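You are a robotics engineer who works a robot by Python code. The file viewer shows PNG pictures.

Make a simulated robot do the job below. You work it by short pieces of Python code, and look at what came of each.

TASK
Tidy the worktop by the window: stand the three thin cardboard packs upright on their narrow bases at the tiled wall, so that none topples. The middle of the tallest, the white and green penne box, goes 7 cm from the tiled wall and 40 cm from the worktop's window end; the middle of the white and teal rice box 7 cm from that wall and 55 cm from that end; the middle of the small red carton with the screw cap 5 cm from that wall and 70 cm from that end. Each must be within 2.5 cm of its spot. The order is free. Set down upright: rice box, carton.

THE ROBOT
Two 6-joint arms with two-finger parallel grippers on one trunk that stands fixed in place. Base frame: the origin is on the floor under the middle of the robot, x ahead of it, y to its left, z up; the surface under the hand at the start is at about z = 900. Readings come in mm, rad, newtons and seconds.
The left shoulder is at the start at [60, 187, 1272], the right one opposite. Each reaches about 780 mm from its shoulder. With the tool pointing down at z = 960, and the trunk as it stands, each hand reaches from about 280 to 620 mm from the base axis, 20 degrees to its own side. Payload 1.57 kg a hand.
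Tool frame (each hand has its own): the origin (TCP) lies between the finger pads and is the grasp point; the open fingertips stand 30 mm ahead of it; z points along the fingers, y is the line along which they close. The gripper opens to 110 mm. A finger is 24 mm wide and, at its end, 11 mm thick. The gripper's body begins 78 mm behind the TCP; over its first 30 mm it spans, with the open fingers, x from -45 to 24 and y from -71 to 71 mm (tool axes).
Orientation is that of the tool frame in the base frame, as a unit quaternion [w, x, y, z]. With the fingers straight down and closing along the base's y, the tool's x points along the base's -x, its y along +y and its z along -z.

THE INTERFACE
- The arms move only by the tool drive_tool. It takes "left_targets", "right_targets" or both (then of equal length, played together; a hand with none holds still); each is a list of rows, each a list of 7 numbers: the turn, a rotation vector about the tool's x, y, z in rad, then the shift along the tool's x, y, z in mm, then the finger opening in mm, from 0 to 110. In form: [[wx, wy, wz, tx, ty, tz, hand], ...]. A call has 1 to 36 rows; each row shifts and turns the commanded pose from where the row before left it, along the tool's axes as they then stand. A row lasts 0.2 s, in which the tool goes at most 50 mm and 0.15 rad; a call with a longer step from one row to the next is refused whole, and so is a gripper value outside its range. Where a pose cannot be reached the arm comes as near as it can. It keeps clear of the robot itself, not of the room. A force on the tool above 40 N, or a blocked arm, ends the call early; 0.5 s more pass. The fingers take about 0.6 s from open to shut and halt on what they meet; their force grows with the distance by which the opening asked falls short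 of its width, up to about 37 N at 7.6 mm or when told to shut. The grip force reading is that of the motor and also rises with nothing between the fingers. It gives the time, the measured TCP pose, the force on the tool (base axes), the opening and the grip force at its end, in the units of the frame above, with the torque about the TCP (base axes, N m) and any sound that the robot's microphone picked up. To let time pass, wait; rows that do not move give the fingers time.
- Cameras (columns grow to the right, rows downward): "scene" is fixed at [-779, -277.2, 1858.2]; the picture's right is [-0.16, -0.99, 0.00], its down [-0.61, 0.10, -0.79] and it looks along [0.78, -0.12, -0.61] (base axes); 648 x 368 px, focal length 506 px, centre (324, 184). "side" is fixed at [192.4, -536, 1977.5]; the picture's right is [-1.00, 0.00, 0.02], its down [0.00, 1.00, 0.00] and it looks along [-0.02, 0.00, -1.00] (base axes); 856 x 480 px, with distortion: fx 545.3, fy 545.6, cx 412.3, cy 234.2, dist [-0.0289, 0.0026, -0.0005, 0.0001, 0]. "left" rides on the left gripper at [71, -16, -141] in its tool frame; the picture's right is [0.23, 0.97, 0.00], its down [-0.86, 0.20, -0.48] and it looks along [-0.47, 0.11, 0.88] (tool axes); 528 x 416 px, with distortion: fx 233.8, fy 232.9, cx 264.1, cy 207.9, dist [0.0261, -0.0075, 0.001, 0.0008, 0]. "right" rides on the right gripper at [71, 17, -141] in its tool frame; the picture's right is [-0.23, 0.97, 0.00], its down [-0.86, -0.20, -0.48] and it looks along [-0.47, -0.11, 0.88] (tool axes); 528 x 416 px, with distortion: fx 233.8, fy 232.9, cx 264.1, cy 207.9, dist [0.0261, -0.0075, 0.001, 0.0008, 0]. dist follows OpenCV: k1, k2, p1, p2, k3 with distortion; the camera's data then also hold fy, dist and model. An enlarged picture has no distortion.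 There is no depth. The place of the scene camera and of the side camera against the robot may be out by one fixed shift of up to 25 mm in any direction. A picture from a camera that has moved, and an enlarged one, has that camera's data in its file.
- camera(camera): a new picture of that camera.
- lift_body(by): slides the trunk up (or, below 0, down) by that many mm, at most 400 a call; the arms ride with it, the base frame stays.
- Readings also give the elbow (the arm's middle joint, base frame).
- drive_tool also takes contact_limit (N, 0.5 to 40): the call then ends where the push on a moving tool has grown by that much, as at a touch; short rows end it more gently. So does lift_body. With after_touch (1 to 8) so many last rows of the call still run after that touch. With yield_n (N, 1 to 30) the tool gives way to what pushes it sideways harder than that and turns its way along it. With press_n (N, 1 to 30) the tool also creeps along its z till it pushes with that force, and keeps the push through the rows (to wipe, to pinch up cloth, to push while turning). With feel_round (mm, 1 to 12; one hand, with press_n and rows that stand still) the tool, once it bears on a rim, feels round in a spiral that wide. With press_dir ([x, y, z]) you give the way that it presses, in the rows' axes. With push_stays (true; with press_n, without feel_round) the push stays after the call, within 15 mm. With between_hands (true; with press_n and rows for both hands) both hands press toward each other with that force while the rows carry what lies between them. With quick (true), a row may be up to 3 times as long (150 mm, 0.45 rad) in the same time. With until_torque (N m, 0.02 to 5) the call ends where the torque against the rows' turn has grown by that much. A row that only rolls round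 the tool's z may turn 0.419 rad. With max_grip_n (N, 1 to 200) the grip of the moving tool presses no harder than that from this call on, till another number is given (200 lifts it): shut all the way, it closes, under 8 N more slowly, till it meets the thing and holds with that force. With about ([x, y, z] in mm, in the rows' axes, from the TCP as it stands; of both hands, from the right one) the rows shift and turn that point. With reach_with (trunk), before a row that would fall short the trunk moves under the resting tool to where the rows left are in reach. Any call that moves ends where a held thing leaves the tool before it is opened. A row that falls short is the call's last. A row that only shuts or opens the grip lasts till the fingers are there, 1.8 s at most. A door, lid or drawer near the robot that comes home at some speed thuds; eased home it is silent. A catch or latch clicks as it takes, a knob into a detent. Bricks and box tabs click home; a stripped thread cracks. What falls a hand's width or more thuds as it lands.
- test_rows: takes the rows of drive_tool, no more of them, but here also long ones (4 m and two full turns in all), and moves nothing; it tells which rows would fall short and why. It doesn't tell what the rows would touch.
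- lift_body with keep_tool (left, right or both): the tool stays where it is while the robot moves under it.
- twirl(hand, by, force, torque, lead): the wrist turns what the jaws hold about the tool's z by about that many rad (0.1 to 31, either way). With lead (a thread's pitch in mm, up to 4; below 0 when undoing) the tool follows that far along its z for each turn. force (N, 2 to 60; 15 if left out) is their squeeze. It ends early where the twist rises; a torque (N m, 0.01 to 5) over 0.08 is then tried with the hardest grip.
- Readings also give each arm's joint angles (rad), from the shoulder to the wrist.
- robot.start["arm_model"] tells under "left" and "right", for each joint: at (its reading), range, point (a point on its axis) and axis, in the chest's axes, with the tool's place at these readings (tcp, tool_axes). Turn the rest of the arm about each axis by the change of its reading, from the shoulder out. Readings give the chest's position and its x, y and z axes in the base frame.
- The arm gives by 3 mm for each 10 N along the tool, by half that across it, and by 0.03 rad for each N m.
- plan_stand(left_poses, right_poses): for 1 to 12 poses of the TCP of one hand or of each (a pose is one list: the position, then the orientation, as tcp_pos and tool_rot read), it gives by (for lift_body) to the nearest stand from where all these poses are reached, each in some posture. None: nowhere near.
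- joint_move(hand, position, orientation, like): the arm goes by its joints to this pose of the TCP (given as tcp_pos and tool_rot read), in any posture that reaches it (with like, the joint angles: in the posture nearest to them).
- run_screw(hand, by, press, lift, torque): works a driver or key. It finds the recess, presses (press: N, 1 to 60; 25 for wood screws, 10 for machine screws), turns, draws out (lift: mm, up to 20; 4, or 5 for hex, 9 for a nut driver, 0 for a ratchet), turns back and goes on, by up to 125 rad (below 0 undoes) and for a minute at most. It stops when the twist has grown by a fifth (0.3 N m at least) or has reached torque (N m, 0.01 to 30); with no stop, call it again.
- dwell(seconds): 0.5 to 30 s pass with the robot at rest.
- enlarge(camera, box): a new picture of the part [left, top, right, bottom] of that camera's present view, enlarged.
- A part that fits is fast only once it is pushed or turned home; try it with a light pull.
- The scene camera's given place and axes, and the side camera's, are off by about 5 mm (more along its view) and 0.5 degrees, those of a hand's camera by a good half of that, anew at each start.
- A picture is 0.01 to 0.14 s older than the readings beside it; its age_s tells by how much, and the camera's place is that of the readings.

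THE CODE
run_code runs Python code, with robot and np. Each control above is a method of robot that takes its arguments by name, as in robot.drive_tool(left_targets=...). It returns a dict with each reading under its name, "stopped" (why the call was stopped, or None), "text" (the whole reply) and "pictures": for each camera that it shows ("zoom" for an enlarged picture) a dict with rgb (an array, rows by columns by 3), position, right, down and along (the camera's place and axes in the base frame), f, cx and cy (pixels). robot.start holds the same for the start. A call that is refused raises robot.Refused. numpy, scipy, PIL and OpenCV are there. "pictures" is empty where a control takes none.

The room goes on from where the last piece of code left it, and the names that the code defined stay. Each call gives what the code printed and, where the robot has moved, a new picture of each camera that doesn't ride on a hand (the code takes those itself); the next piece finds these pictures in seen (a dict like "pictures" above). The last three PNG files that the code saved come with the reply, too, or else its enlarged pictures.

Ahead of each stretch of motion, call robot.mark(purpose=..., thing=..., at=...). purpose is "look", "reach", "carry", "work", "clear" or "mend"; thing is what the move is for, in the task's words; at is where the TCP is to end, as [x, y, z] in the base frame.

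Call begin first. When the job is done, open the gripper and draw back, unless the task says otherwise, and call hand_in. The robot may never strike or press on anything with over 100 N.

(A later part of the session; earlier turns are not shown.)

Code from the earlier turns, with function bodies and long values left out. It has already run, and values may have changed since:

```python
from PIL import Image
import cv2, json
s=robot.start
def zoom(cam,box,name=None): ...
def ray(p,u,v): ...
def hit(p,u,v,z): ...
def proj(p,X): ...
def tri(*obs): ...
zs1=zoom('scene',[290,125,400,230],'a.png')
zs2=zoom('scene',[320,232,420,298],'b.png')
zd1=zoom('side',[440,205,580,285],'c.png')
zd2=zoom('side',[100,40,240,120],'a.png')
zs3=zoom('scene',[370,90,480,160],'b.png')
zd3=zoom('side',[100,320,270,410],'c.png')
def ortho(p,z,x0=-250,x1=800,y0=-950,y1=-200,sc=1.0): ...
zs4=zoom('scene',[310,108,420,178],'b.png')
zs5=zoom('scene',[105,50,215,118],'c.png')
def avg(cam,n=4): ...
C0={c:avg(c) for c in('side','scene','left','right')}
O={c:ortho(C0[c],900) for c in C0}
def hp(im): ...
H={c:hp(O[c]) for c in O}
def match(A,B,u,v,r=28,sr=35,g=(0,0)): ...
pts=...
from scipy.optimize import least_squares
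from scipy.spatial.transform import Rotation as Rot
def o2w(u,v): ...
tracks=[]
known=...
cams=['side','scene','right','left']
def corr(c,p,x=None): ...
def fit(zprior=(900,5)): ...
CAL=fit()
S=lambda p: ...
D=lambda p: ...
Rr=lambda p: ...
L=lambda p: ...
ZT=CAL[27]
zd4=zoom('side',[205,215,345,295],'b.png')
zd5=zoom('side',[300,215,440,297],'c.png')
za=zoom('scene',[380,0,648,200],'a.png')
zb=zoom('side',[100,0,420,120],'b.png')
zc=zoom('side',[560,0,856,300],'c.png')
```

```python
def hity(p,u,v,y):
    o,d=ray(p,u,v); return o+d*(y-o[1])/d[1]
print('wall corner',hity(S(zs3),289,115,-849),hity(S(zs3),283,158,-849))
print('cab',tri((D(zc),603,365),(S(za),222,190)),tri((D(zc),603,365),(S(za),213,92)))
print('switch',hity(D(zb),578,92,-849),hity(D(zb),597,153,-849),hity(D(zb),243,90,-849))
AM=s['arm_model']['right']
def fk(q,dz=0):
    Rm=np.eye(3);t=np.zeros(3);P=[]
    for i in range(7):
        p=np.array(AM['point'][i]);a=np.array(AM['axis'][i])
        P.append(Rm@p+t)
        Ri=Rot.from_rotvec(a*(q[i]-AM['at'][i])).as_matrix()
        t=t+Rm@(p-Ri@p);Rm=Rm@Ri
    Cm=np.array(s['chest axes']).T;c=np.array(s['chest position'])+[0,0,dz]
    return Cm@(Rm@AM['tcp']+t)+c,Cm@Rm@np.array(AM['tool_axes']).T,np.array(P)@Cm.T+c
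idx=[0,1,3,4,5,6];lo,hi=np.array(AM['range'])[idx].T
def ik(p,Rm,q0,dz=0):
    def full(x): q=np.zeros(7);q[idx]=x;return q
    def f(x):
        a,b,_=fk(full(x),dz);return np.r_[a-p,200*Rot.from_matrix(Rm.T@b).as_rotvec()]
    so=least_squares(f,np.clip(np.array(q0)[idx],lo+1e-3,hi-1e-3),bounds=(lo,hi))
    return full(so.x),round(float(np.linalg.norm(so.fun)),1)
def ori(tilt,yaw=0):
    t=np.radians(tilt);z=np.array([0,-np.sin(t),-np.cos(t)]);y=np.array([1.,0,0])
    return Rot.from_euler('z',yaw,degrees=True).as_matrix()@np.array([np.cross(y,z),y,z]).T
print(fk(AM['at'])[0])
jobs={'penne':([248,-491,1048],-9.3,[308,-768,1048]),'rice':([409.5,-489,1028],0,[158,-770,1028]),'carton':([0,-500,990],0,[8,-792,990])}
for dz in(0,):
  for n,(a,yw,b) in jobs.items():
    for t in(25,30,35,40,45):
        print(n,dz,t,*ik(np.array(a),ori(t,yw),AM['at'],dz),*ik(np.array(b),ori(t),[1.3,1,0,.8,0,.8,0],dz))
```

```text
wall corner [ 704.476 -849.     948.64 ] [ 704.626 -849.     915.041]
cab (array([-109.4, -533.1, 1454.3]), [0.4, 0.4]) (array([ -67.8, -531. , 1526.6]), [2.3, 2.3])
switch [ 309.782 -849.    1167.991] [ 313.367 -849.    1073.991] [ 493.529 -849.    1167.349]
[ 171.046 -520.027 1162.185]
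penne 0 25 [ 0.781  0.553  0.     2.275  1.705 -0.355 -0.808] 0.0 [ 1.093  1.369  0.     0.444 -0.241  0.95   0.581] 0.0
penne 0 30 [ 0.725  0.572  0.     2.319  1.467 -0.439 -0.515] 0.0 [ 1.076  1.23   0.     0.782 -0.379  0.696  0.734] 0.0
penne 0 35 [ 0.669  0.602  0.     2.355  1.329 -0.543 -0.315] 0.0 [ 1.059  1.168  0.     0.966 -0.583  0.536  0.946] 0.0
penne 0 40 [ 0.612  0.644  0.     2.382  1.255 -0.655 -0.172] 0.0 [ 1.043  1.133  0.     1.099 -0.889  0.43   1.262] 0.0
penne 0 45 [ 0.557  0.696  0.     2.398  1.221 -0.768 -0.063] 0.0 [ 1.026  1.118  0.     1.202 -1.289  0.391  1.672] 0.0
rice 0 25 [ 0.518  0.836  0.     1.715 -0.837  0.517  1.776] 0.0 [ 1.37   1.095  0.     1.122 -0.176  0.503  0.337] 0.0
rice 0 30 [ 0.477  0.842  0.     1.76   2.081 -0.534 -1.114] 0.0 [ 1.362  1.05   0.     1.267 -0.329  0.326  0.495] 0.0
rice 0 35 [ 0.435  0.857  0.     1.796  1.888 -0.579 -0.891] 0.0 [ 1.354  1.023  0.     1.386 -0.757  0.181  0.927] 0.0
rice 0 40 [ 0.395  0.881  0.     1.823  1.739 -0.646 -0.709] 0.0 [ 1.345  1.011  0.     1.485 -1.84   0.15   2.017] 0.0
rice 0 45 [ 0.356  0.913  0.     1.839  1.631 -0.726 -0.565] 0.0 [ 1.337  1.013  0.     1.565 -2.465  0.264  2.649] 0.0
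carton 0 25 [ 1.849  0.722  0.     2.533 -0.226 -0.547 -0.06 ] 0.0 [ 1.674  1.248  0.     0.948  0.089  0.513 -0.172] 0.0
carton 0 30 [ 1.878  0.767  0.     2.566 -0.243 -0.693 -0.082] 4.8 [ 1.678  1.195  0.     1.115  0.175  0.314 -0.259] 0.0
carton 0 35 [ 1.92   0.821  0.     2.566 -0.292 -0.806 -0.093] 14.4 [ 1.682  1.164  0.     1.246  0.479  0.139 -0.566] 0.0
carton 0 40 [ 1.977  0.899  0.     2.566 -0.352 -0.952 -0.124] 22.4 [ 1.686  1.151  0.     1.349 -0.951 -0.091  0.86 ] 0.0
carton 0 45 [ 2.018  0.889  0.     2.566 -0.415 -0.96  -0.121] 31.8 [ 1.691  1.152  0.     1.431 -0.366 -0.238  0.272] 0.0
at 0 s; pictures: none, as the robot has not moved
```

```python
from scipy.interpolate import CubicSpline, PchipInterpolator
def q2R(q): return Rot.from_quat([q[1],q[2],q[3],q[0]]).as_matrix()
st=dict(s)
def cur(): return np.array(st['right_tcp_pos'],float),q2R(st['right_tool_rot'])
def torows(poses,start=None):
    p,Rm=start or cur();rows=[]
    for p2,R2,o in poses:
        rows.append([*Rot.from_matrix(Rm.T@R2).as_rotvec(),*(Rm.T@(p2-p)),o]);p,Rm=p2,R2
    return [[float(x) for x in r] for r in rows]
def path(wps,n,o0,start=None,a=0.25):
    p0,R0=start or cur()
    V=np.array([[*p0,0,0,0,o0]]+[[*p,*Rot.from_matrix(R0.T@Rm).as_rotvec(),o] for p,Rm,o in wps],float)
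    d=np.r_[0,np.cumsum(np.hypot(np.linalg.norm(np.diff(V[:,:3],axis=0),axis=1),250*np.linalg.norm(np.diff(V[:,3:6],axis=0),axis=1))+1e-3)]
    f=PchipInterpolator(d/d[-1],V)
    t=(np.arange(n)+.5)/n;v=np.sin(np.minimum(1,np.minimum(t,1-t)/a)*np.pi/2);u=np.cumsum(v)/v.sum()
    return [(x[:3],R0@Rot.from_rotvec(x[3:6]).as_matrix(),float(np.clip(x[6],0,110))) for x in f(u)]
def sim(poses,q=None,test=True):
    q=np.array(st['right_joint angles']) if q is None else q
    dz=st['chest position'][2]-s['chest position'][2]
    for p,Rm,o in poses:
        q,e=ik(p,Rm,q,dz);print(p.round(0),q.round(2),e,round(o))
    if test:
        rows=np.array(torows(poses));print('max step',np.linalg.norm(rows[:,:3],axis=1).max(),np.linalg.norm(rows[:,3:6],axis=1).max())
        print(robot.test_rows(right_targets=rows.tolist())['text'])
    return q
def drive(rows,**k):
    r=robot.drive_tool(right_targets=rows,**k);st.update({a:b for a,b in r.items() if a!='pictures'})
    print({a:b for a,b in r.items() if a not in('pictures','text') and not a.startswith('left')})
    return r
Rp=ori(28,-9.3);ax=np.array([np.sin(np.radians(9.3)),np.cos(np.radians(9.3)),0])
gp=np.array([248.3,-491,1047.])
pre=gp+ax*25+[0,0,98]
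T=path([(pre,Rp,88)],18,110)
sim(T)
```

```text
[ 172. -522. 1161.] [ 1.25  0.35  0.    1.86  0.    0.92 -1.23] 0.0 110
[ 175. -520. 1160.] [ 1.25  0.34  0.    1.88  0.01  0.89 -1.18] 0.0 109
[ 179. -517. 1160.] [ 1.24  0.32  0.    1.93  0.02  0.85 -1.09] 0.0 108
[ 184. -513. 1159.] [ 1.22  0.29  0.    1.98  0.03  0.79 -0.97] 0.0 106
[ 189. -510. 1157.] [ 1.2   0.26  0.    2.03  0.03  0.73 -0.83] 0.0 105
[ 195. -506. 1156.] [ 1.18  0.24  0.    2.08  0.02  0.67 -0.69] 0.0 103
[ 201. -502. 1155.] [ 1.15  0.21  0.    2.13 -0.01  0.61 -0.52] 0.0 102
[ 206. -498. 1154.] [ 1.11  0.19  0.    2.17 -0.05  0.55 -0.34] 0.0 100
[ 212. -494. 1153.] [ 1.07  0.17  0.    2.21 -0.12  0.5  -0.12] 0.0 99
[ 217. -491. 1152.] [ 1.03  0.16  0.    2.24 -0.22  0.46  0.12] 0.0 98
[ 223. -487. 1151.] [ 0.98  0.15  0.    2.27 -0.34  0.43  0.4 ] 0.0 96
[ 228. -483. 1150.] [ 0.92  0.15  0.    2.3  -0.48  0.42  0.7 ] 0.0 95
[ 234. -479. 1149.] [ 0.86  0.16  0.    2.31 -0.61  0.43  0.99] 0.0 93
[ 239. -475. 1148.] [ 0.8   0.17  0.    2.32 -0.73  0.45  1.27] 0.0 92
[ 244. -472. 1147.] [ 0.75  0.18  0.    2.31 -0.81  0.49  1.51] 0.0 90
[ 249. -469. 1146.] [ 0.71  0.2   0.    2.31 -0.86  0.52  1.68] 0.0 89
[ 251. -467. 1145.] [ 0.68  0.21  0.    2.3  -0.88  0.55  1.78] 0.0 88
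[ 252. -466. 1145.] [ 0.67  0.22  0.    2.3  -0.89  0.56  1.82] 0.0 88
max step 0.12084565788708783 6.794316728553999
every row is in reach
at 0 s; pictures: scene, side
```

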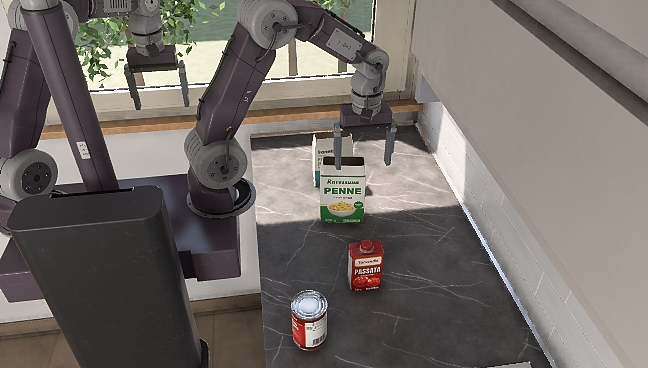

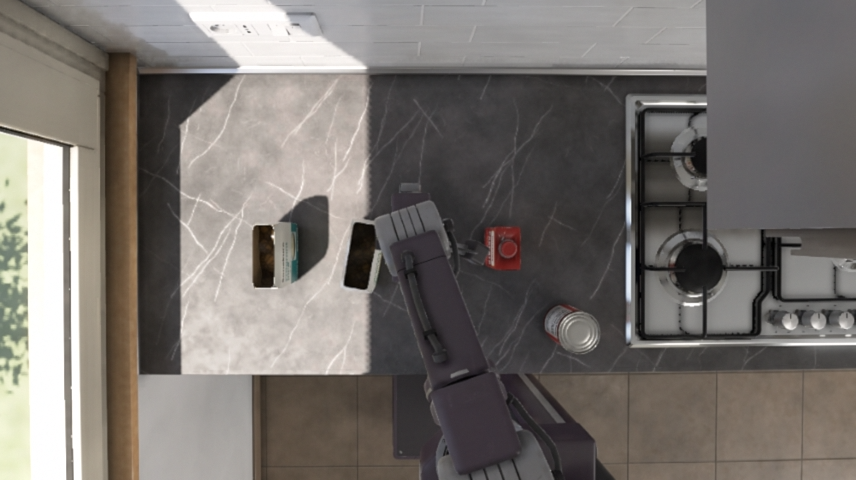

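```python
robot.mark(purpose='reach',thing='penne box',at=gp.tolist())
r=drive(torows(T))
print(cur()[0]-pre,Rot.from_matrix(Rp.T@cur()[1]).as_rotvec())
def boxdraw(p,c,yaw,Lx,Ly,z0,z1,name,sc=2,im=None):
    if im is None: im=cv2.resize(p['rgb'],None,fx=sc,fy=sc,interpolation=cv2.INTER_CUBIC)
    M=Rot.from_euler('z',yaw,degrees=True).as_matrix()
    for z,col in((z0,(255,255,0)),(z1,(255,0,255))):
        Q=np.array([(proj(p,np.array([c[0],c[1],z])+M@[a*Lx/2,b*Ly/2,0])+.5)*sc-.5 for a,b in((1,1),(1,-1),(-1,-1),(-1,1))])
        cv2.polylines(im,[Q.round().astype('i4')],True,col,1)
    if name: Image.fromarray(im).save(name)
    return im
h1=avg('right',2)
boxdraw(Rr(h1),gp,-9.3,39,105,1092.5,1092.5,'a.png')
```

```text
{'stopped': None, 'clock': 4.6, 'right_tcp_pos': [253.3, -465.1, 1144.8], 'right_tool_rot': [0.157, 0.738, 0.629, -0.184], 'right_wrist_force': [-0.4, 0.7, 0.2], 'right_ft_torque': [0.04, 0.0, 0.0], 'right_opening': 89.1, 'right_finger_force': 0.0, 'right_joint angles': [0.66, 0.206, 0.0, 2.306, -0.888, 0.564, 1.82], 'right_elbow': [131.7, -240.7, 1543.3], "right joints allow a turn about the tool's z of": [1.047, -4.712], 'trunk travel left (down, up)': [-800.0, 190.0], 'chest position': [0.7, -1.0, 1270.6], 'chest axes': [[1.0, 0.0, -0.0007], [0.0, 1.0, 0.0011], [0.0007, -0.0011, 1.0]]}
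[ 0.96   1.229 -0.2  ] [-0.002 -0.    -0.003]
at 5 s; pictures: scene, side, a.png
```

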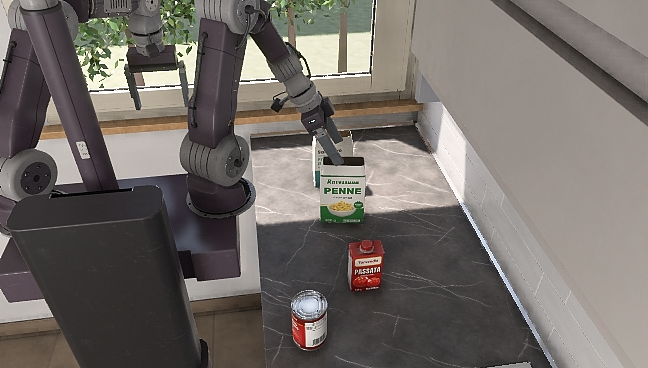

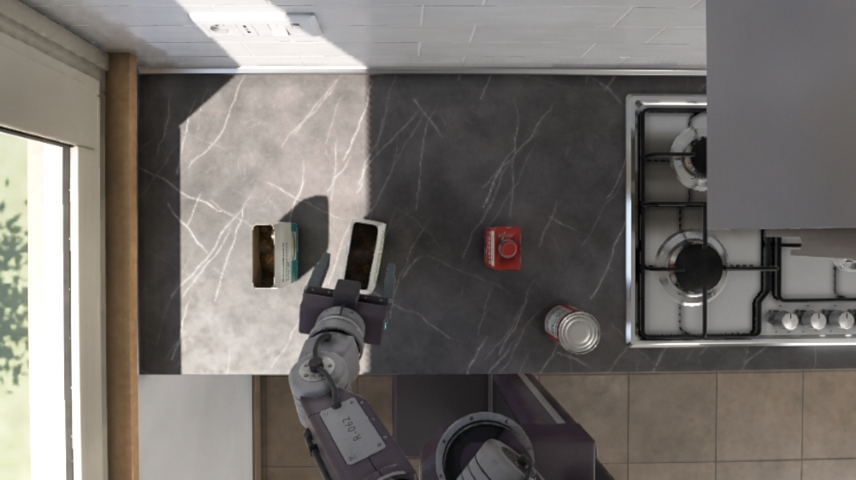

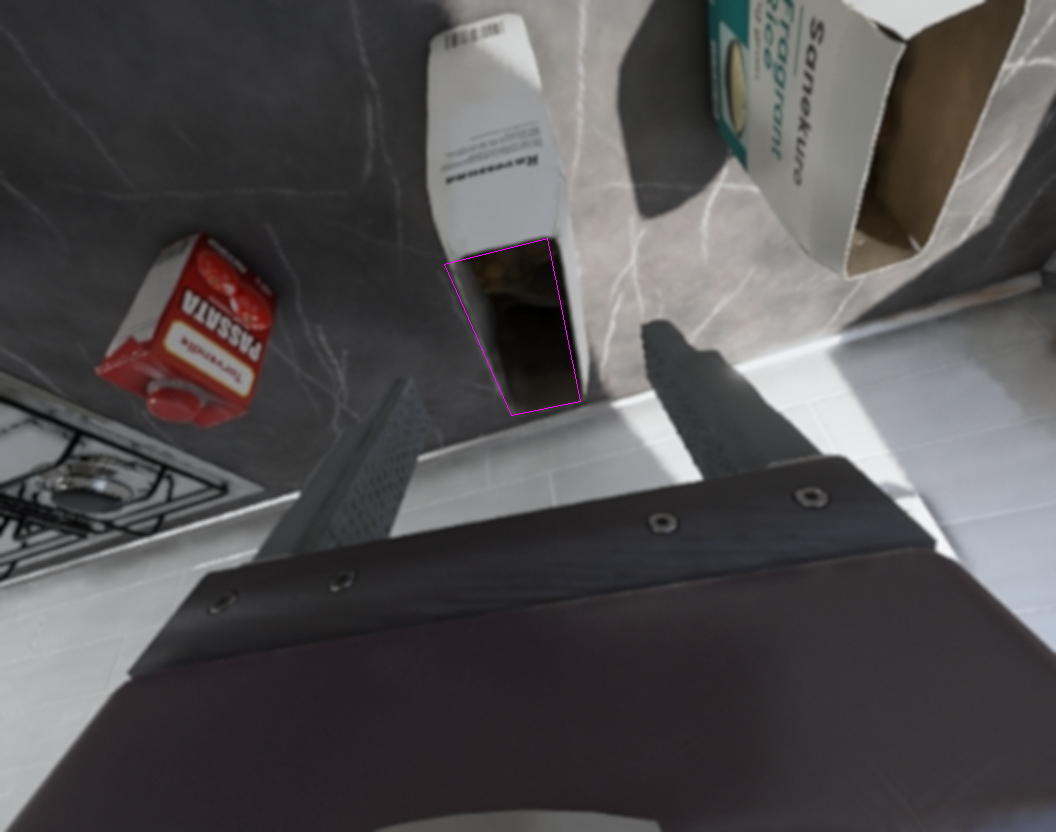

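```python
gp=np.array([249.8,-491,1047.])
robot.mark(purpose='reach',thing='penne box',at=gp.tolist())
T=path([(gp,Rp,76)],8,88,a=.4)
sim(T)
r=drive(torows(T))
print(cur()[0]-gp,Rot.from_matrix(Rp.T@cur()[1]).as_rotvec())
h2=avg('right',2)
boxdraw(Rr(h2),gp,-9.3,39,105,1092.5,1092.5,'a.png')
if r['stopped'] is None and np.linalg.norm(cur()[0]-gp)<4 and np.linalg.norm(r['right_wrist_force'])<3:
    r=drive([[0,0,0,0,0,0,0]],max_grip_n=15)
    h3=avg('right',2)
    boxdraw(Rr(h3),gp,-9.3,39,105,1092.5,1092.5,'b.png')
```

```text
[ 253. -466. 1141.] [ 0.67  0.23  0.    2.3  -0.91  0.55  1.84] 0.0 87
[ 253. -469. 1129.] [ 0.68  0.27  0.    2.31 -0.97  0.52  1.9 ] 0.0 86
[ 252. -474. 1113.] [ 0.69  0.32  0.    2.32 -1.08  0.48  2.01] 0.0 84
[ 252. -478. 1096.] [ 0.7   0.38  0.    2.32 -1.2   0.45  2.13] 0.0 82
[ 251. -483. 1079.] [ 0.72  0.45  0.    2.31 -1.33  0.42  2.26] 0.0 80
[ 250. -487. 1063.] [ 0.73  0.51  0.    2.31 -1.46  0.41  2.39] 0.0 78
[ 250. -490. 1051.] [ 0.74  0.55  0.    2.3  -1.55  0.4   2.48] 0.0 77
[ 250. -491. 1047.] [ 0.74  0.57  0.    2.3  -1.58  0.4   2.52] 0.0 76
max step 0.0005709236300044737 17.722157387943376
every row is in reach
{'stopped': None, 'clock': 6.8, 'right_tcp_pos': [248.9, -490.5, 1047.7], 'right_tool_rot': [0.158, 0.74, 0.627, -0.185], 'right_wrist_force': [0.2, 0.9, 0.0], 'right_ft_torque': [0.0, 0.01, -0.03], 'right_opening': 75.2, 'right_finger_force': 0.0, 'right_joint angles': [0.74, 0.56, 0.0, 2.313, -1.609, 0.405, 2.55], 'right_elbow': [189.8, -307.9, 1495.9], "right joints allow a turn about the tool's z of": [0.524, -5.585], 'trunk travel left (down, up)': [-800.0, 190.0], 'chest position': [0.9, -1.2, 1270.6], 'chest axes': [[1.0, 0.0, -0.0008], [0.0, 1.0, 0.0013], [0.0008, -0.0013, 1.0]]}
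[-0.9  0.5  0.7] [-0.001 -0.003  0.003]
{'stopped': None, 'clock': 8.4, 'right_tcp_pos': [249.9, -491.0, 1046.6], 'right_tool_rot': [0.155, 0.741, 0.627, -0.184], 'right_wrist_force': [0.9, 0.0, 0.1], 'right_mean force': [0.07, -0.26, -0.03], 'right_ft_torque': [-0.03, -0.07, -0.05], 'right_opening': 55.6, 'right_finger_force': 12.5, 'right_joint angles': [0.742, 0.56, 0.0, 2.307, -1.59, 0.403, 2.529], 'right_elbow': [189.8, -307.9, 1495.9], "right joints allow a turn about the tool's z of": [0.524, -5.585], 'trunk travel left (down, up)': [-800.0, 190.0], 'chest position': [0.2, -2.1, 1271.9], 'chest axes': [[1.0, 0.0001, -0.0012], [-0.0001, 1.0, 0.0014], [0.0012, -0.0014, 1.0]]}
at 8 s; pictures: scene, side, a.png, b.png
```

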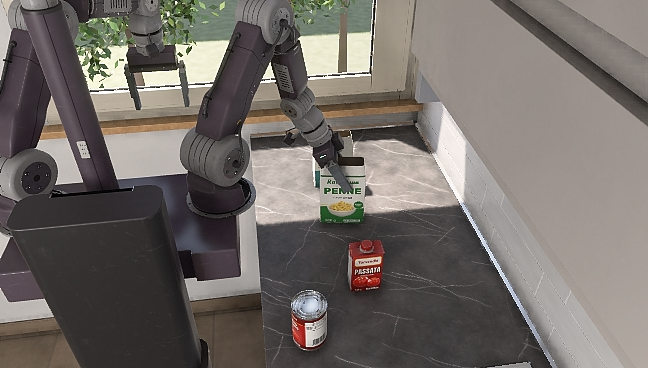

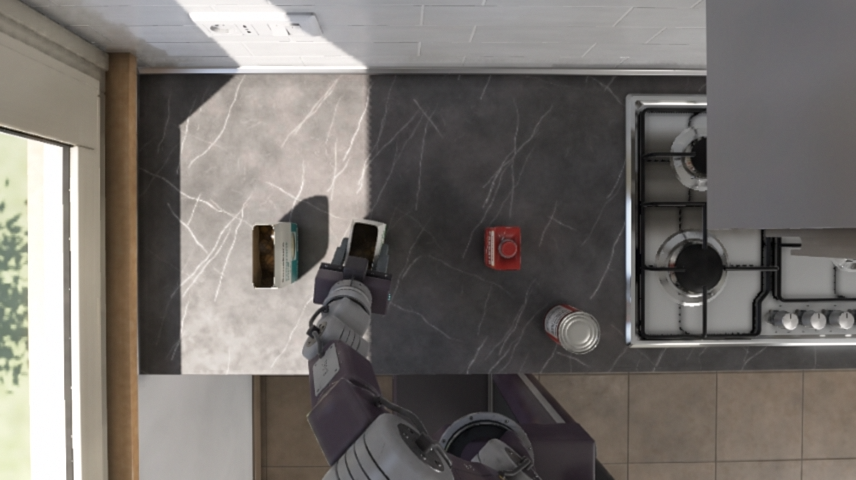

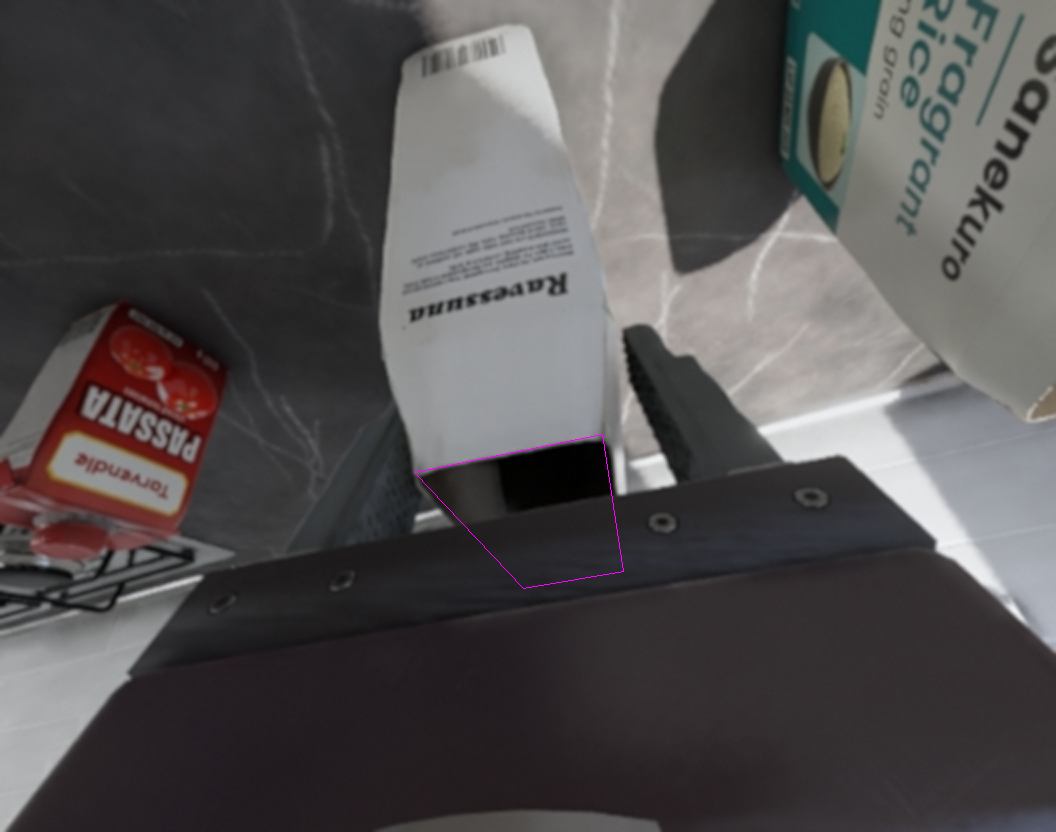

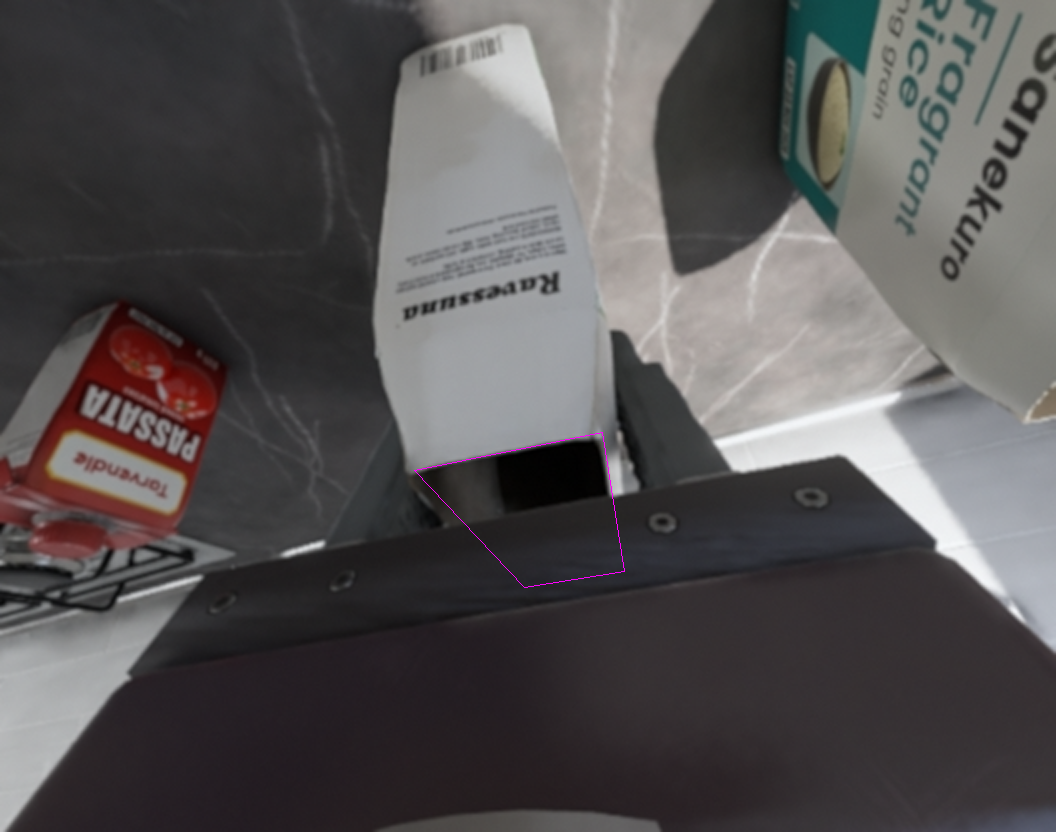

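```python
tp=np.array([307,-768,1047.]);Rt=ori(28,0)
T=path([(gp+[2,-10,32],Rp,0),(tp+[-4,20,34],ori(28,-0.5),0),(tp+[0,0,10],Rt,0)],17,0,a=.3)
sim(T)
robot.mark(purpose='carry',thing='penne box',at=tp.tolist())
if 'every row' in robot.test_rows(right_targets=torows(T))['text']:
    r=drive(torows(T))
    print(cur()[0]-tp,Rot.from_matrix(Rt.T@cur()[1]).as_rotvec())
    h4=avg('right',2)
    boxdraw(Rr(h4),tp,0,50,120,ZT,ZT+cur()[0][2]-1047,'a.png')
    z=zoom('scene',[370,110,500,220],'b.png')
    z2=zoom('side',[260,20,420,160],'c.png')
```

```text
[ 250. -492. 1051.] [ 0.75  0.56  0.    2.29 -1.54  0.4   2.48] 0.0 0
[ 251. -495. 1064.] [ 0.75  0.52  0.    2.28 -1.43  0.41  2.35] 0.0 0
[ 252. -500. 1079.] [ 0.76  0.48  0.    2.26 -1.31  0.41  2.2 ] 0.0 0
[ 254. -510. 1079.] [ 0.78  0.49  0.    2.23 -1.28  0.41  2.14] 0.0 0
[ 257. -526. 1080.] [ 0.82  0.51  0.    2.17 -1.23  0.4   2.04] 0.0 0
[ 261. -547. 1080.] [ 0.85  0.55  0.    2.09 -1.15  0.4   1.92] 0.0 0
[ 266. -572. 1080.] [ 0.89  0.59  0.    1.99 -1.06  0.4   1.76] 0.0 0
[ 272. -599. 1081.] [ 0.93  0.65  0.    1.87 -0.94  0.4   1.58] 0.0 0
[ 278. -627. 1081.] [ 0.96  0.71  0.    1.74 -0.81  0.42  1.39] 0.0 0
[ 284. -655. 1081.] [ 0.99  0.78  0.    1.6  -0.68  0.46  1.21] 0.0 0
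[ 290. -683. 1081.] [ 1.02  0.85  0.    1.44 -0.57  0.51  1.05] 0.0 0
[ 295. -709. 1081.] [ 1.04  0.93  0.    1.27 -0.48  0.57  0.92] 0.0 0
[ 300. -731. 1081.] [ 1.06  1.01  0.    1.09 -0.41  0.64  0.81] 0.0 0
[ 303. -748. 1081.] [ 1.07  1.09  0.    0.93 -0.36  0.72  0.73] 0.0 0
[ 305. -759. 1071.] [ 1.08  1.17  0.    0.81 -0.33  0.76  0.69] 0.0 0
[ 307. -766. 1060.] [ 1.08  1.23  0.    0.73 -0.32  0.78  0.67] 0.0 0
[ 307. -768. 1057.] [ 1.08  1.25  0.    0.69 -0.31  0.79  0.66] 0.0 0
max step 0.018550511034092255 29.012332130394725
every row is in reach
{'stopped': None, 'clock': 12.3, 'right_tcp_pos': [305.1, -768.1, 1061.6], 'right_tool_rot': [0.171, 0.687, 0.685, -0.172], 'right_wrist_force': [1.1, -0.2, -0.6], 'right_ft_torque': [0.0, -0.01, 0.04], 'right_opening': 55.4, 'right_finger_force': 13.2, 'right_joint angles': [1.086, 1.211, 0.0, 0.745, -0.323, 0.77, 0.675], 'right_elbow': [188.7, -435.2, 1342.4], "right joints allow a turn about the tool's z of": [2.269, -3.665], 'trunk travel left (down, up)': [-800.0, 190.0], 'chest position': [-0.0, -2.3, 1272.0], 'chest axes': [[1.0, 0.0001, -0.001], [-0.0001, 1.0, 0.0016], [0.001, -0.0016, 1.0]]}
[-1.9 -0.1 14.6] [ 0.002 -0.001  0.002]
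b.png (368, 648, 3) 1691.2 -47.3 247.6
c.png (479, 856, 3) 1850.0 674.9 730.6
at 12 s; pictures: scene, side, a.png, b.png, c.png
```

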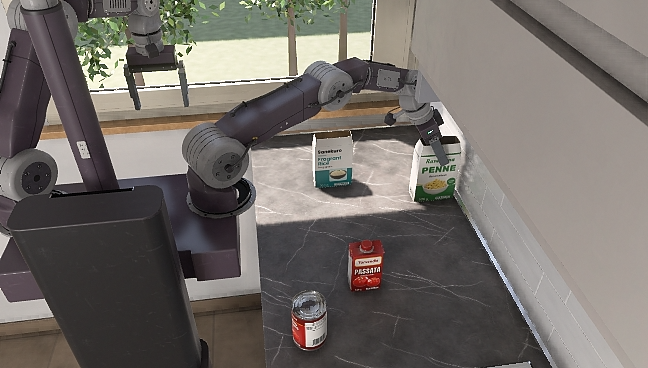

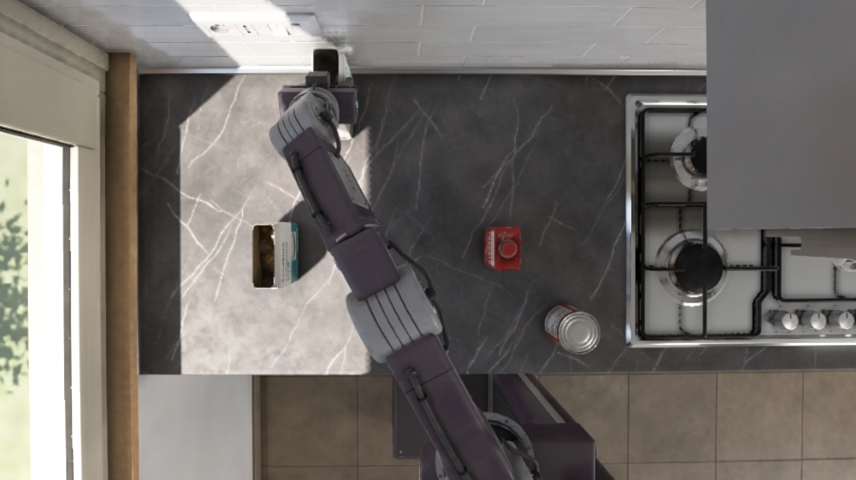

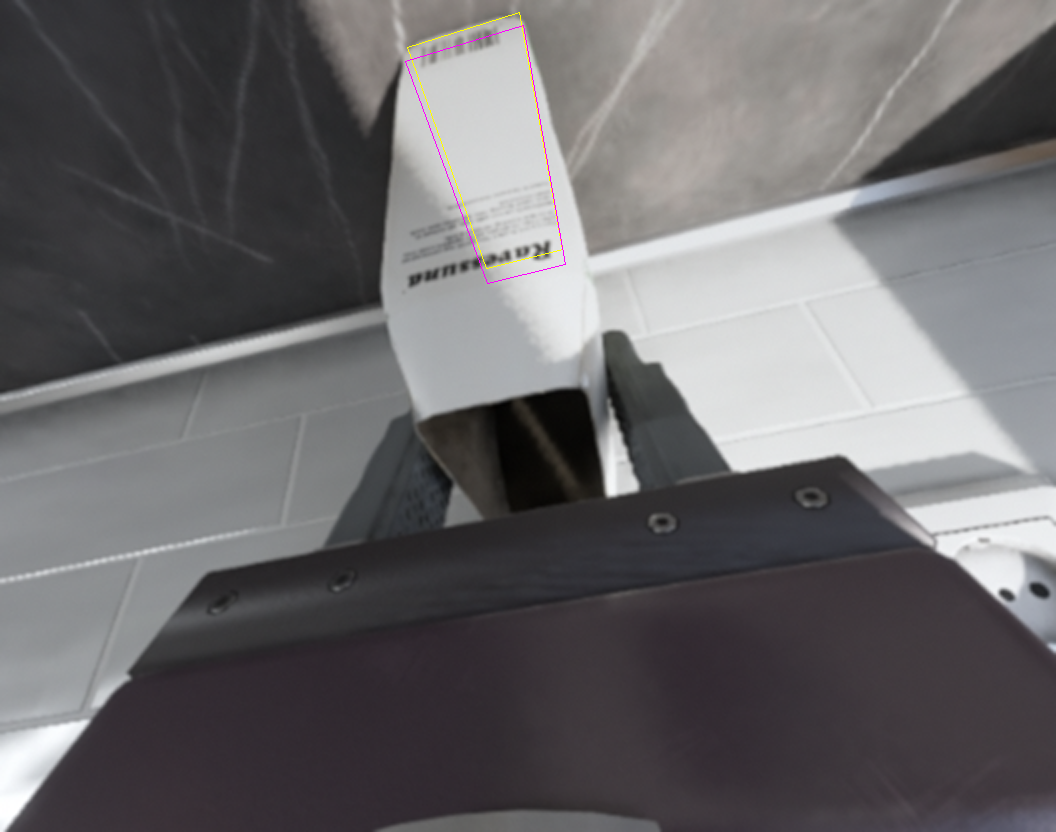

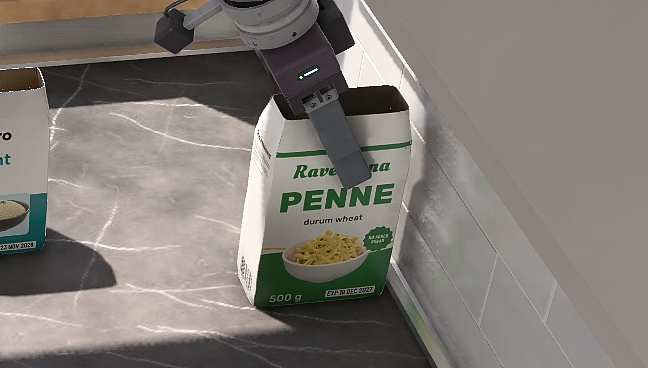

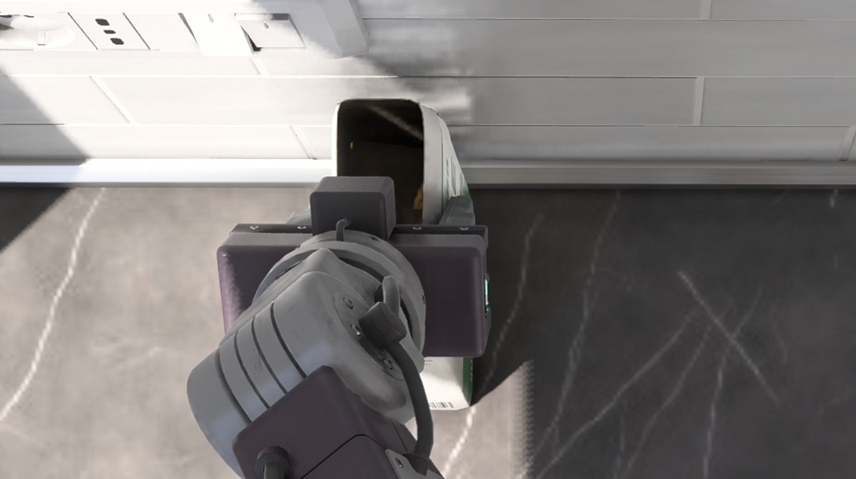

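```python
print('rim far -y',tri((D(z2),340,101),(S(z),394,86)),'near -y',tri((D(z2),420,102),(S(z),409,110)))
print('base near +y',tri((D(z2),470,408),(S(z),254,308)))
print(hit(S(z),254,308,ZT),hit(S(z),383,294,ZT))
# same features in the hand camera before and after
for nm,h,pp in(('before',h3,[(410,472),(602,436),(402,58),(526,26)]),('after',h4,[(416,420),(590,389),(407,52),(522,19)])):
    print(nm,[hit(Rr(h),u/2,v/2,zz).round(1) for (u,v),zz in zip(pp,(1092.5,1092.5,ZT,ZT))])
r=robot.dwell(seconds=0.6);print(r['text'])
h5=avg('right',2)
Image.fromarray(np.hstack([h[ 'rgb'][:280,150:380] for h in(h3,h4,h5)])).resize((1380,560),Image.BICUBIC).save('a.png')
z3=zoom('scene',[390,150,490,212],'b.png')
```

```text
rim far -y (array([ 323.7, -821.4, 1092.3]), [0.7, 0.7]) near -y (array([ 286.2, -820.5, 1093.1]), [0.3, 0.3])
base near +y (array([ 280.6, -710.2,  901.1]), [1.4, 1.4])
[ 278.813 -711.036  902.46 ] [ 280.81  -829.123  902.46 ]
before [array([ 237.8, -436.7, 1092.5]), array([ 277.2, -444. , 1092.5]), array([ 233.6, -426.2,  902.5]), array([ 285. , -436.6,  902.5])]
after [array([ 287.6, -716.9, 1092.5]), array([ 326.6, -719.1, 1092.5]), array([ 281.6, -709.8,  902.5]), array([ 332.7, -710.7,  902.5])]
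clock: 12.9
left_tcp_pos: [405.3, -42.6, 1232.6]
left_tool_rot: [-0.001, 0.0, 1.0, 0.001]
left_wrist_force: [-0.5, 0.3, -0.8]
left_mean force: [0.06, -0.24, -0.19]
left_ft_torque: [-0.02, -0.01, -0.03]
left_opening: 109.8
left_finger_force: 0.1
left_joint angles: [-0.585, 0.476, 0.0, 1.361, 0.0, 1.304, 0.585]
left_elbow: [195.7, 95.4, 1510.7]
right_tcp_pos: [304.9, -768.3, 1062.1]
right_tool_rot: [0.172, 0.687, 0.685, -0.171]
right_wrist_force: [0.8, -0.9, 0.0]
right_mean force: [1.11, 0.04, 0.06]
right_ft_torque: [-0.01, -0.04, 0.02]
right_opening: 55.4
right_finger_force: 12.6
right_joint angles: [1.086, 1.208, 0.0, 0.75, -0.323, 0.768, 0.675]
right_elbow: [191.4, -433.6, 1343.0]
trunk travel left (down, up): [-800.0, 190.0]
chest position: [1.3, -3.2, 1271.7]
chest axes: [[1.0, 0.0, -0.0011], [0.0, 1.0, 0.002], [0.0011, -0.002, 1.0]]
b.png (368, 648, 3) 3000.6 -364.5 201.8
at 13 s; pictures: scene, side, a.png, b.png
```

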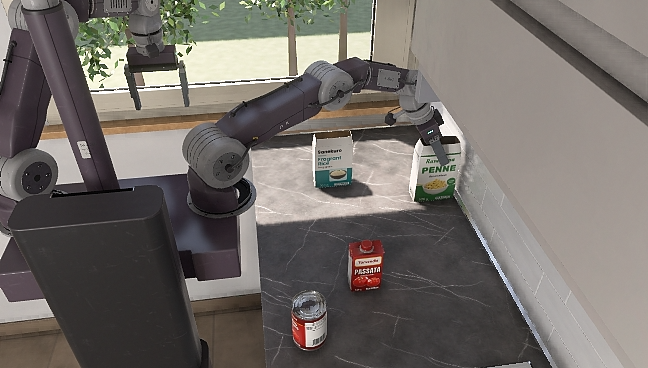

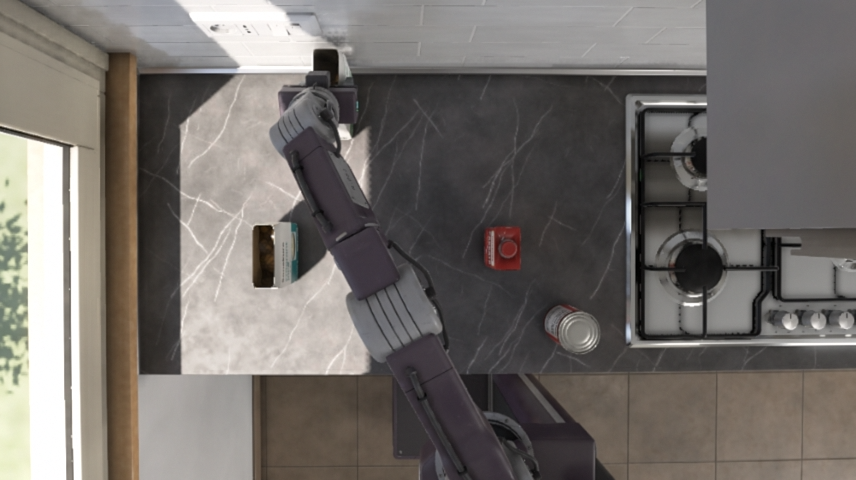

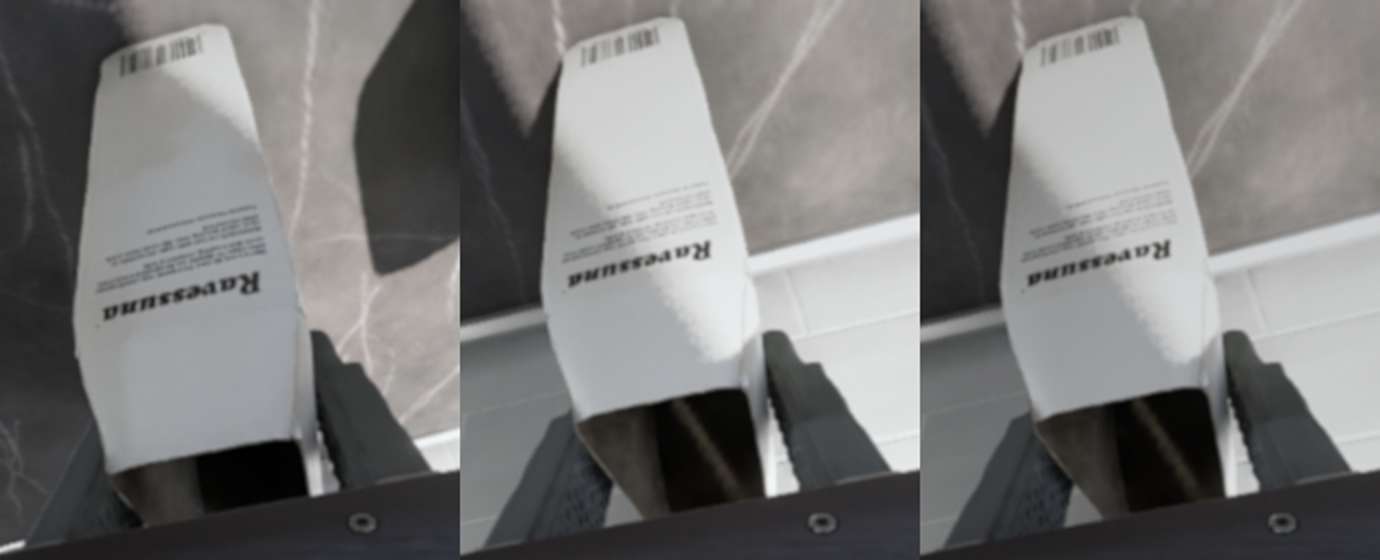

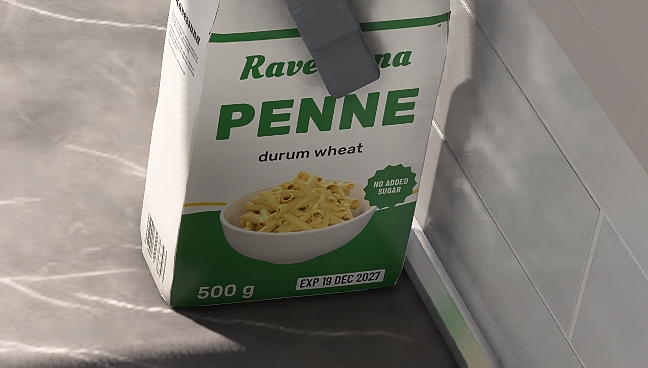

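```python
p0=cur()[0]
robot.mark(purpose='clear',thing='penne box',at=[306,-725,1125])
r=drive([[0,0,0,0,0,0,84]])
gr=np.array([410.5,-489,1026.]);Rr_=ori(25,0)
T=path([(p0+[0,30,50],Rt,84),(p0+[3,65,72],Rt,84),(np.array([410.5,-495,1124.]),Rr_,84)],13,84,a=.3)
q=sim(T)
robot.mark(purpose='reach',thing='rice box',at=gr.tolist())
if r['right_opening']>78 and 'every row' in robot.test_rows(right_targets=torows(T))['text']:
    r=drive(torows(T))
    h1=avg('right',2)
    boxdraw(Rr(h1),gr,0,34,102,1072.8,1072.8,'a.png')
    z=zoom('scene',[290,115,470,215],'b.png')
```

```text
{'stopped': None, 'clock': 14.9, 'right_tcp_pos': [307.2, -767.9, 1063.3], 'right_tool_rot': [0.17, 0.687, 0.685, -0.171], 'right_wrist_force': [-0.7, 0.0, -0.4], 'right_mean force': [-0.17, 0.25, -1.61], 'right_ft_torque': [0.02, 0.02, 0.02], 'right_opening': 84.3, 'right_finger_force': 0.0, 'right_joint angles': [1.084, 1.208, 0.0, 0.747, -0.323, 0.775, 0.675], 'right_elbow': [191.4, -433.6, 1343.0], "right joints allow a turn about the tool's z of": [2.269, -3.665], 'trunk travel left (down, up)': [-800.0, 190.0], 'chest position': [1.1, -3.3, 1271.7], 'chest axes': [[1.0, 0.0, -0.001], [0.0, 1.0, 0.0021], [0.001, -0.0021, 1.0]]}
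[ 307. -766. 1070.] [ 1.08  1.21  0.    0.72 -0.31  0.8   0.66] 0.0 84
[ 306. -757. 1087.] [ 1.08  1.13  0.    0.83 -0.32  0.78  0.68] 0.0 84
[ 305. -741. 1109.] [ 1.06  1.01  0.    0.97 -0.34  0.75  0.71] 0.0 84
[ 307. -716. 1130.] [ 1.03  0.89  0.    1.15 -0.38  0.71  0.77] 0.0 84
[ 311. -687. 1134.] [ 1.    0.79  0.    1.31 -0.43  0.66  0.87] 0.0 84
[ 317. -659. 1133.] [ 0.95  0.73  0.    1.44 -0.49  0.62  0.97] 0.0 84
[ 327. -630. 1133.] [ 0.89  0.68  0.    1.54 -0.54  0.6   1.08] 0.0 84
[ 340. -602. 1132.] [ 0.83  0.64  0.    1.62 -0.58  0.61  1.18] 0.0 84
[ 356. -573. 1131.] [ 0.75  0.61  0.    1.66 -0.6   0.62  1.27] 0.0 84
[ 375. -543. 1129.] [ 0.67  0.61  0.    1.68 -0.61  0.65  1.35] 0.0 84
[ 393. -518. 1127.] [ 0.6   0.61  0.    1.68 -0.6   0.68  1.42] 0.0 84
[ 406. -501. 1125.] [ 0.55  0.62  0.    1.67 -0.59  0.7   1.45] 0.0 84
[ 410. -495. 1124.] [ 0.53  0.63  0.    1.66 -0.59  0.71  1.47] 0.0 84
max step 0.010083246109787426 34.506962683125835
every row is in reach
{'stopped': None, 'clock': 18.0, 'right_tcp_pos': [409.1, -493.7, 1117.0], 'right_tool_rot': [0.156, 0.688, 0.692, -0.156], 'right_wrist_force': [-0.5, 0.7, 0.5], 'right_ft_torque': [0.02, -0.01, -0.02], 'right_opening': 84.3, 'right_finger_force': 0.1, 'right_joint angles': [0.522, 0.621, 0.0, 1.696, -0.627, 0.689, 1.51], 'right_elbow': [231.9, -284.8, 1483.3], "right joints allow a turn about the tool's z of": [1.396, -4.538], 'trunk travel left (down, up)': [-800.0, 190.0], 'chest position': [1.2, -1.0, 1272.1], 'chest axes': [[1.0, 0.0, -0.0012], [0.0, 1.0, 0.0013], [0.0012, -0.0013, 1.0]]}
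b.png (368, 648, 3) 1819.9 122.4 252.4
at 18 s; pictures: scene, side, a.png, b.png
```

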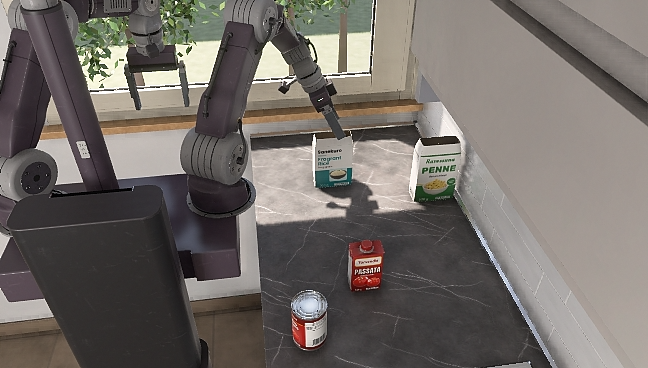

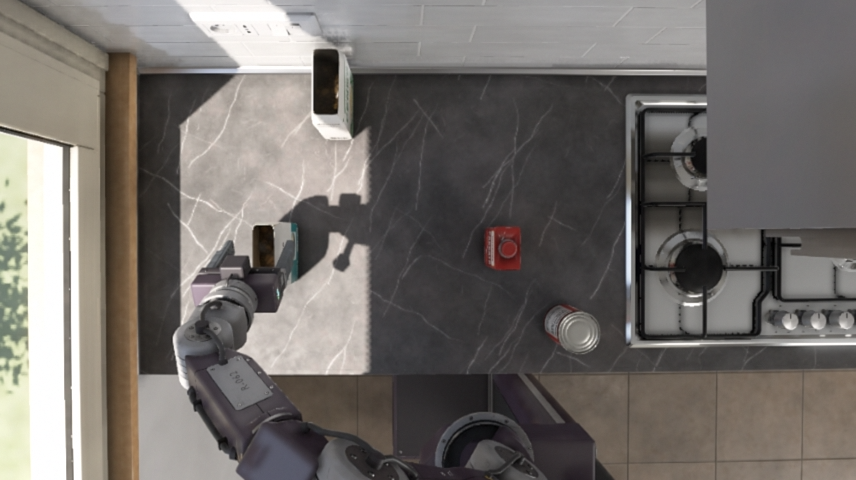

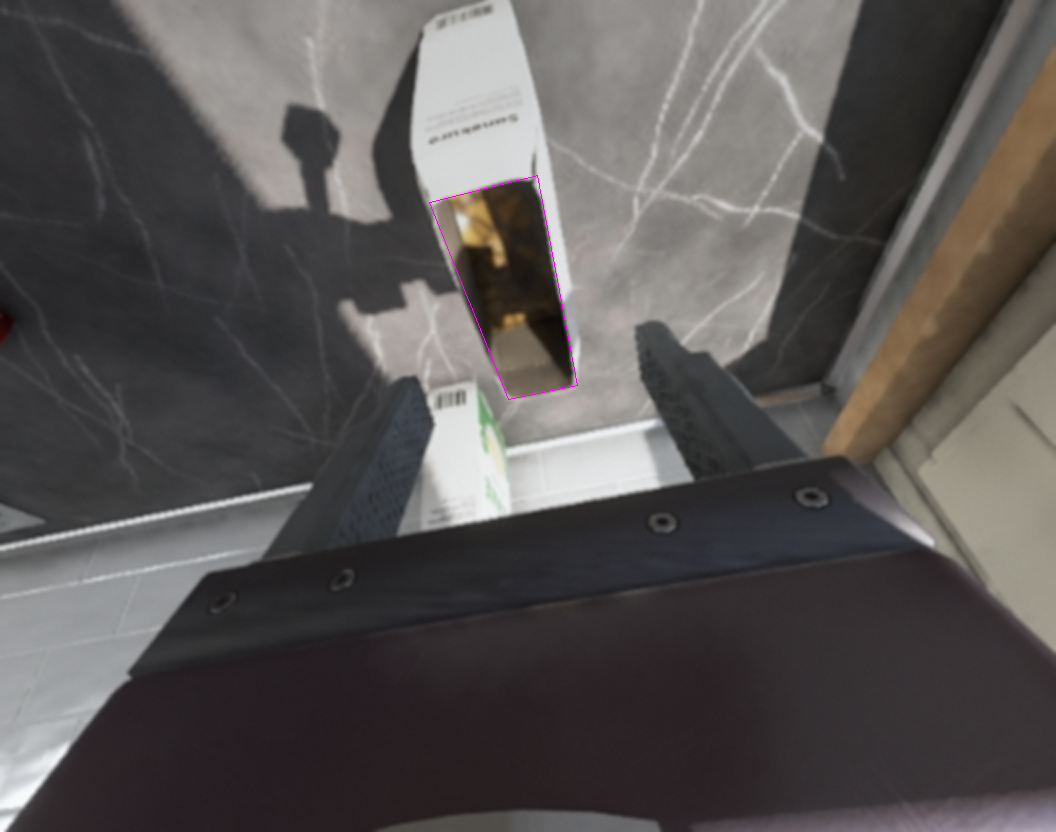

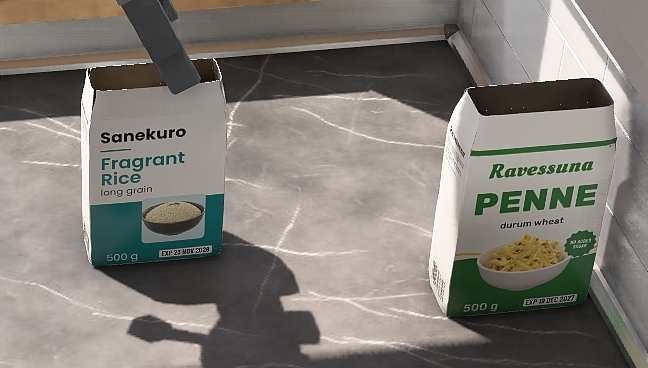

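```python
CMD=(np.array([410.0,-494.6,1117.5]),cur()[1])
def go(T,**k):
    global CMD
    rows=torows(T,CMD)
    t=robot.test_rows(right_targets=rows)['text']
    assert 'every row' in t,t
    r=drive(rows,**k)
    CMD=(T[-1][0],T[-1][1]) if r['stopped'] is None else cur()
    print('err',cur()[0]-T[-1][0],Rot.from_matrix(T[-1][1].T@cur()[1]).as_rotvec())
    return r
gr=np.array([410.2,-489,1022.5])
robot.mark(purpose='reach',thing='rice box',at=gr.tolist())
r=go(path([(gr,Rr_,72)],8,84,start=CMD,a=.4))
h2=avg('right',2)
if r['stopped'] is None and np.linalg.norm(cur()[0]-gr)<4 and np.linalg.norm(r['right_wrist_force'])<3:
    r=drive([[0,0,0,0,0,0,0]],max_grip_n=28)
    h3=avg('right',2)
    Image.fromarray(np.hstack([h[ 'rgb'][:280,150:380] for h in(h2,h3)])).resize((1380,840),Image.BICUBIC).save('a.png')
    z=zoom('scene',[280,125,390,195],'b.png')
```

```text
{'stopped': None, 'clock': 19.9, 'right_tcp_pos': [407.4, -487.7, 1023.4], 'right_tool_rot': [0.153, 0.69, 0.691, -0.151], 'right_wrist_force': [-0.1, -0.2, 0.0], 'right_ft_torque': [0.01, 0.0, 0.03], 'right_opening': 73.0, 'right_finger_force': 0.0, 'right_joint angles': [0.517, 0.834, 0.0, 1.738, -0.862, 0.501, 1.808], 'right_elbow': [261.9, -303.1, 1438.5], "right joints allow a turn about the tool's z of": [1.222, -4.712], 'trunk travel left (down, up)': [-800.0, 190.0], 'chest position': [1.4, -1.0, 1272.1], 'chest axes': [[1.0, 0.0, -0.0014], [0.0, 1.0, 0.0013], [0.0014, -0.0013, 1.0]]}
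err [-2.8  1.3  0.9] [-0.003  0.003 -0.001]
{'stopped': None, 'clock': 21.4, 'right_tcp_pos': [407.2, -487.8, 1023.9], 'right_tool_rot': [0.151, 0.691, 0.691, -0.152], 'right_wrist_force': [-0.3, 2.0, 0.3], 'right_mean force': [0.42, 0.45, 0.72], 'right_ft_torque': [0.17, 0.06, 0.02], 'right_opening': 47.2, 'right_finger_force': 26.1, 'right_joint angles': [0.517, 0.833, 0.0, 1.737, -0.853, 0.503, 1.798], 'right_elbow': [261.9, -303.1, 1438.5], "right joints allow a turn about the tool's z of": [1.222, -4.712], 'trunk travel left (down, up)': [-800.0, 190.0], 'chest position': [1.3, -1.1, 1272.1], 'chest axes': [[1.0, -0.0001, -0.0013], [0.0001, 1.0, 0.0014], [0.0013, -0.0014, 1.0]]}
b.png (368, 648, 3) 2657.7 266.2 310.2
at 21 s; pictures: scene, side, a.png, b.png
```

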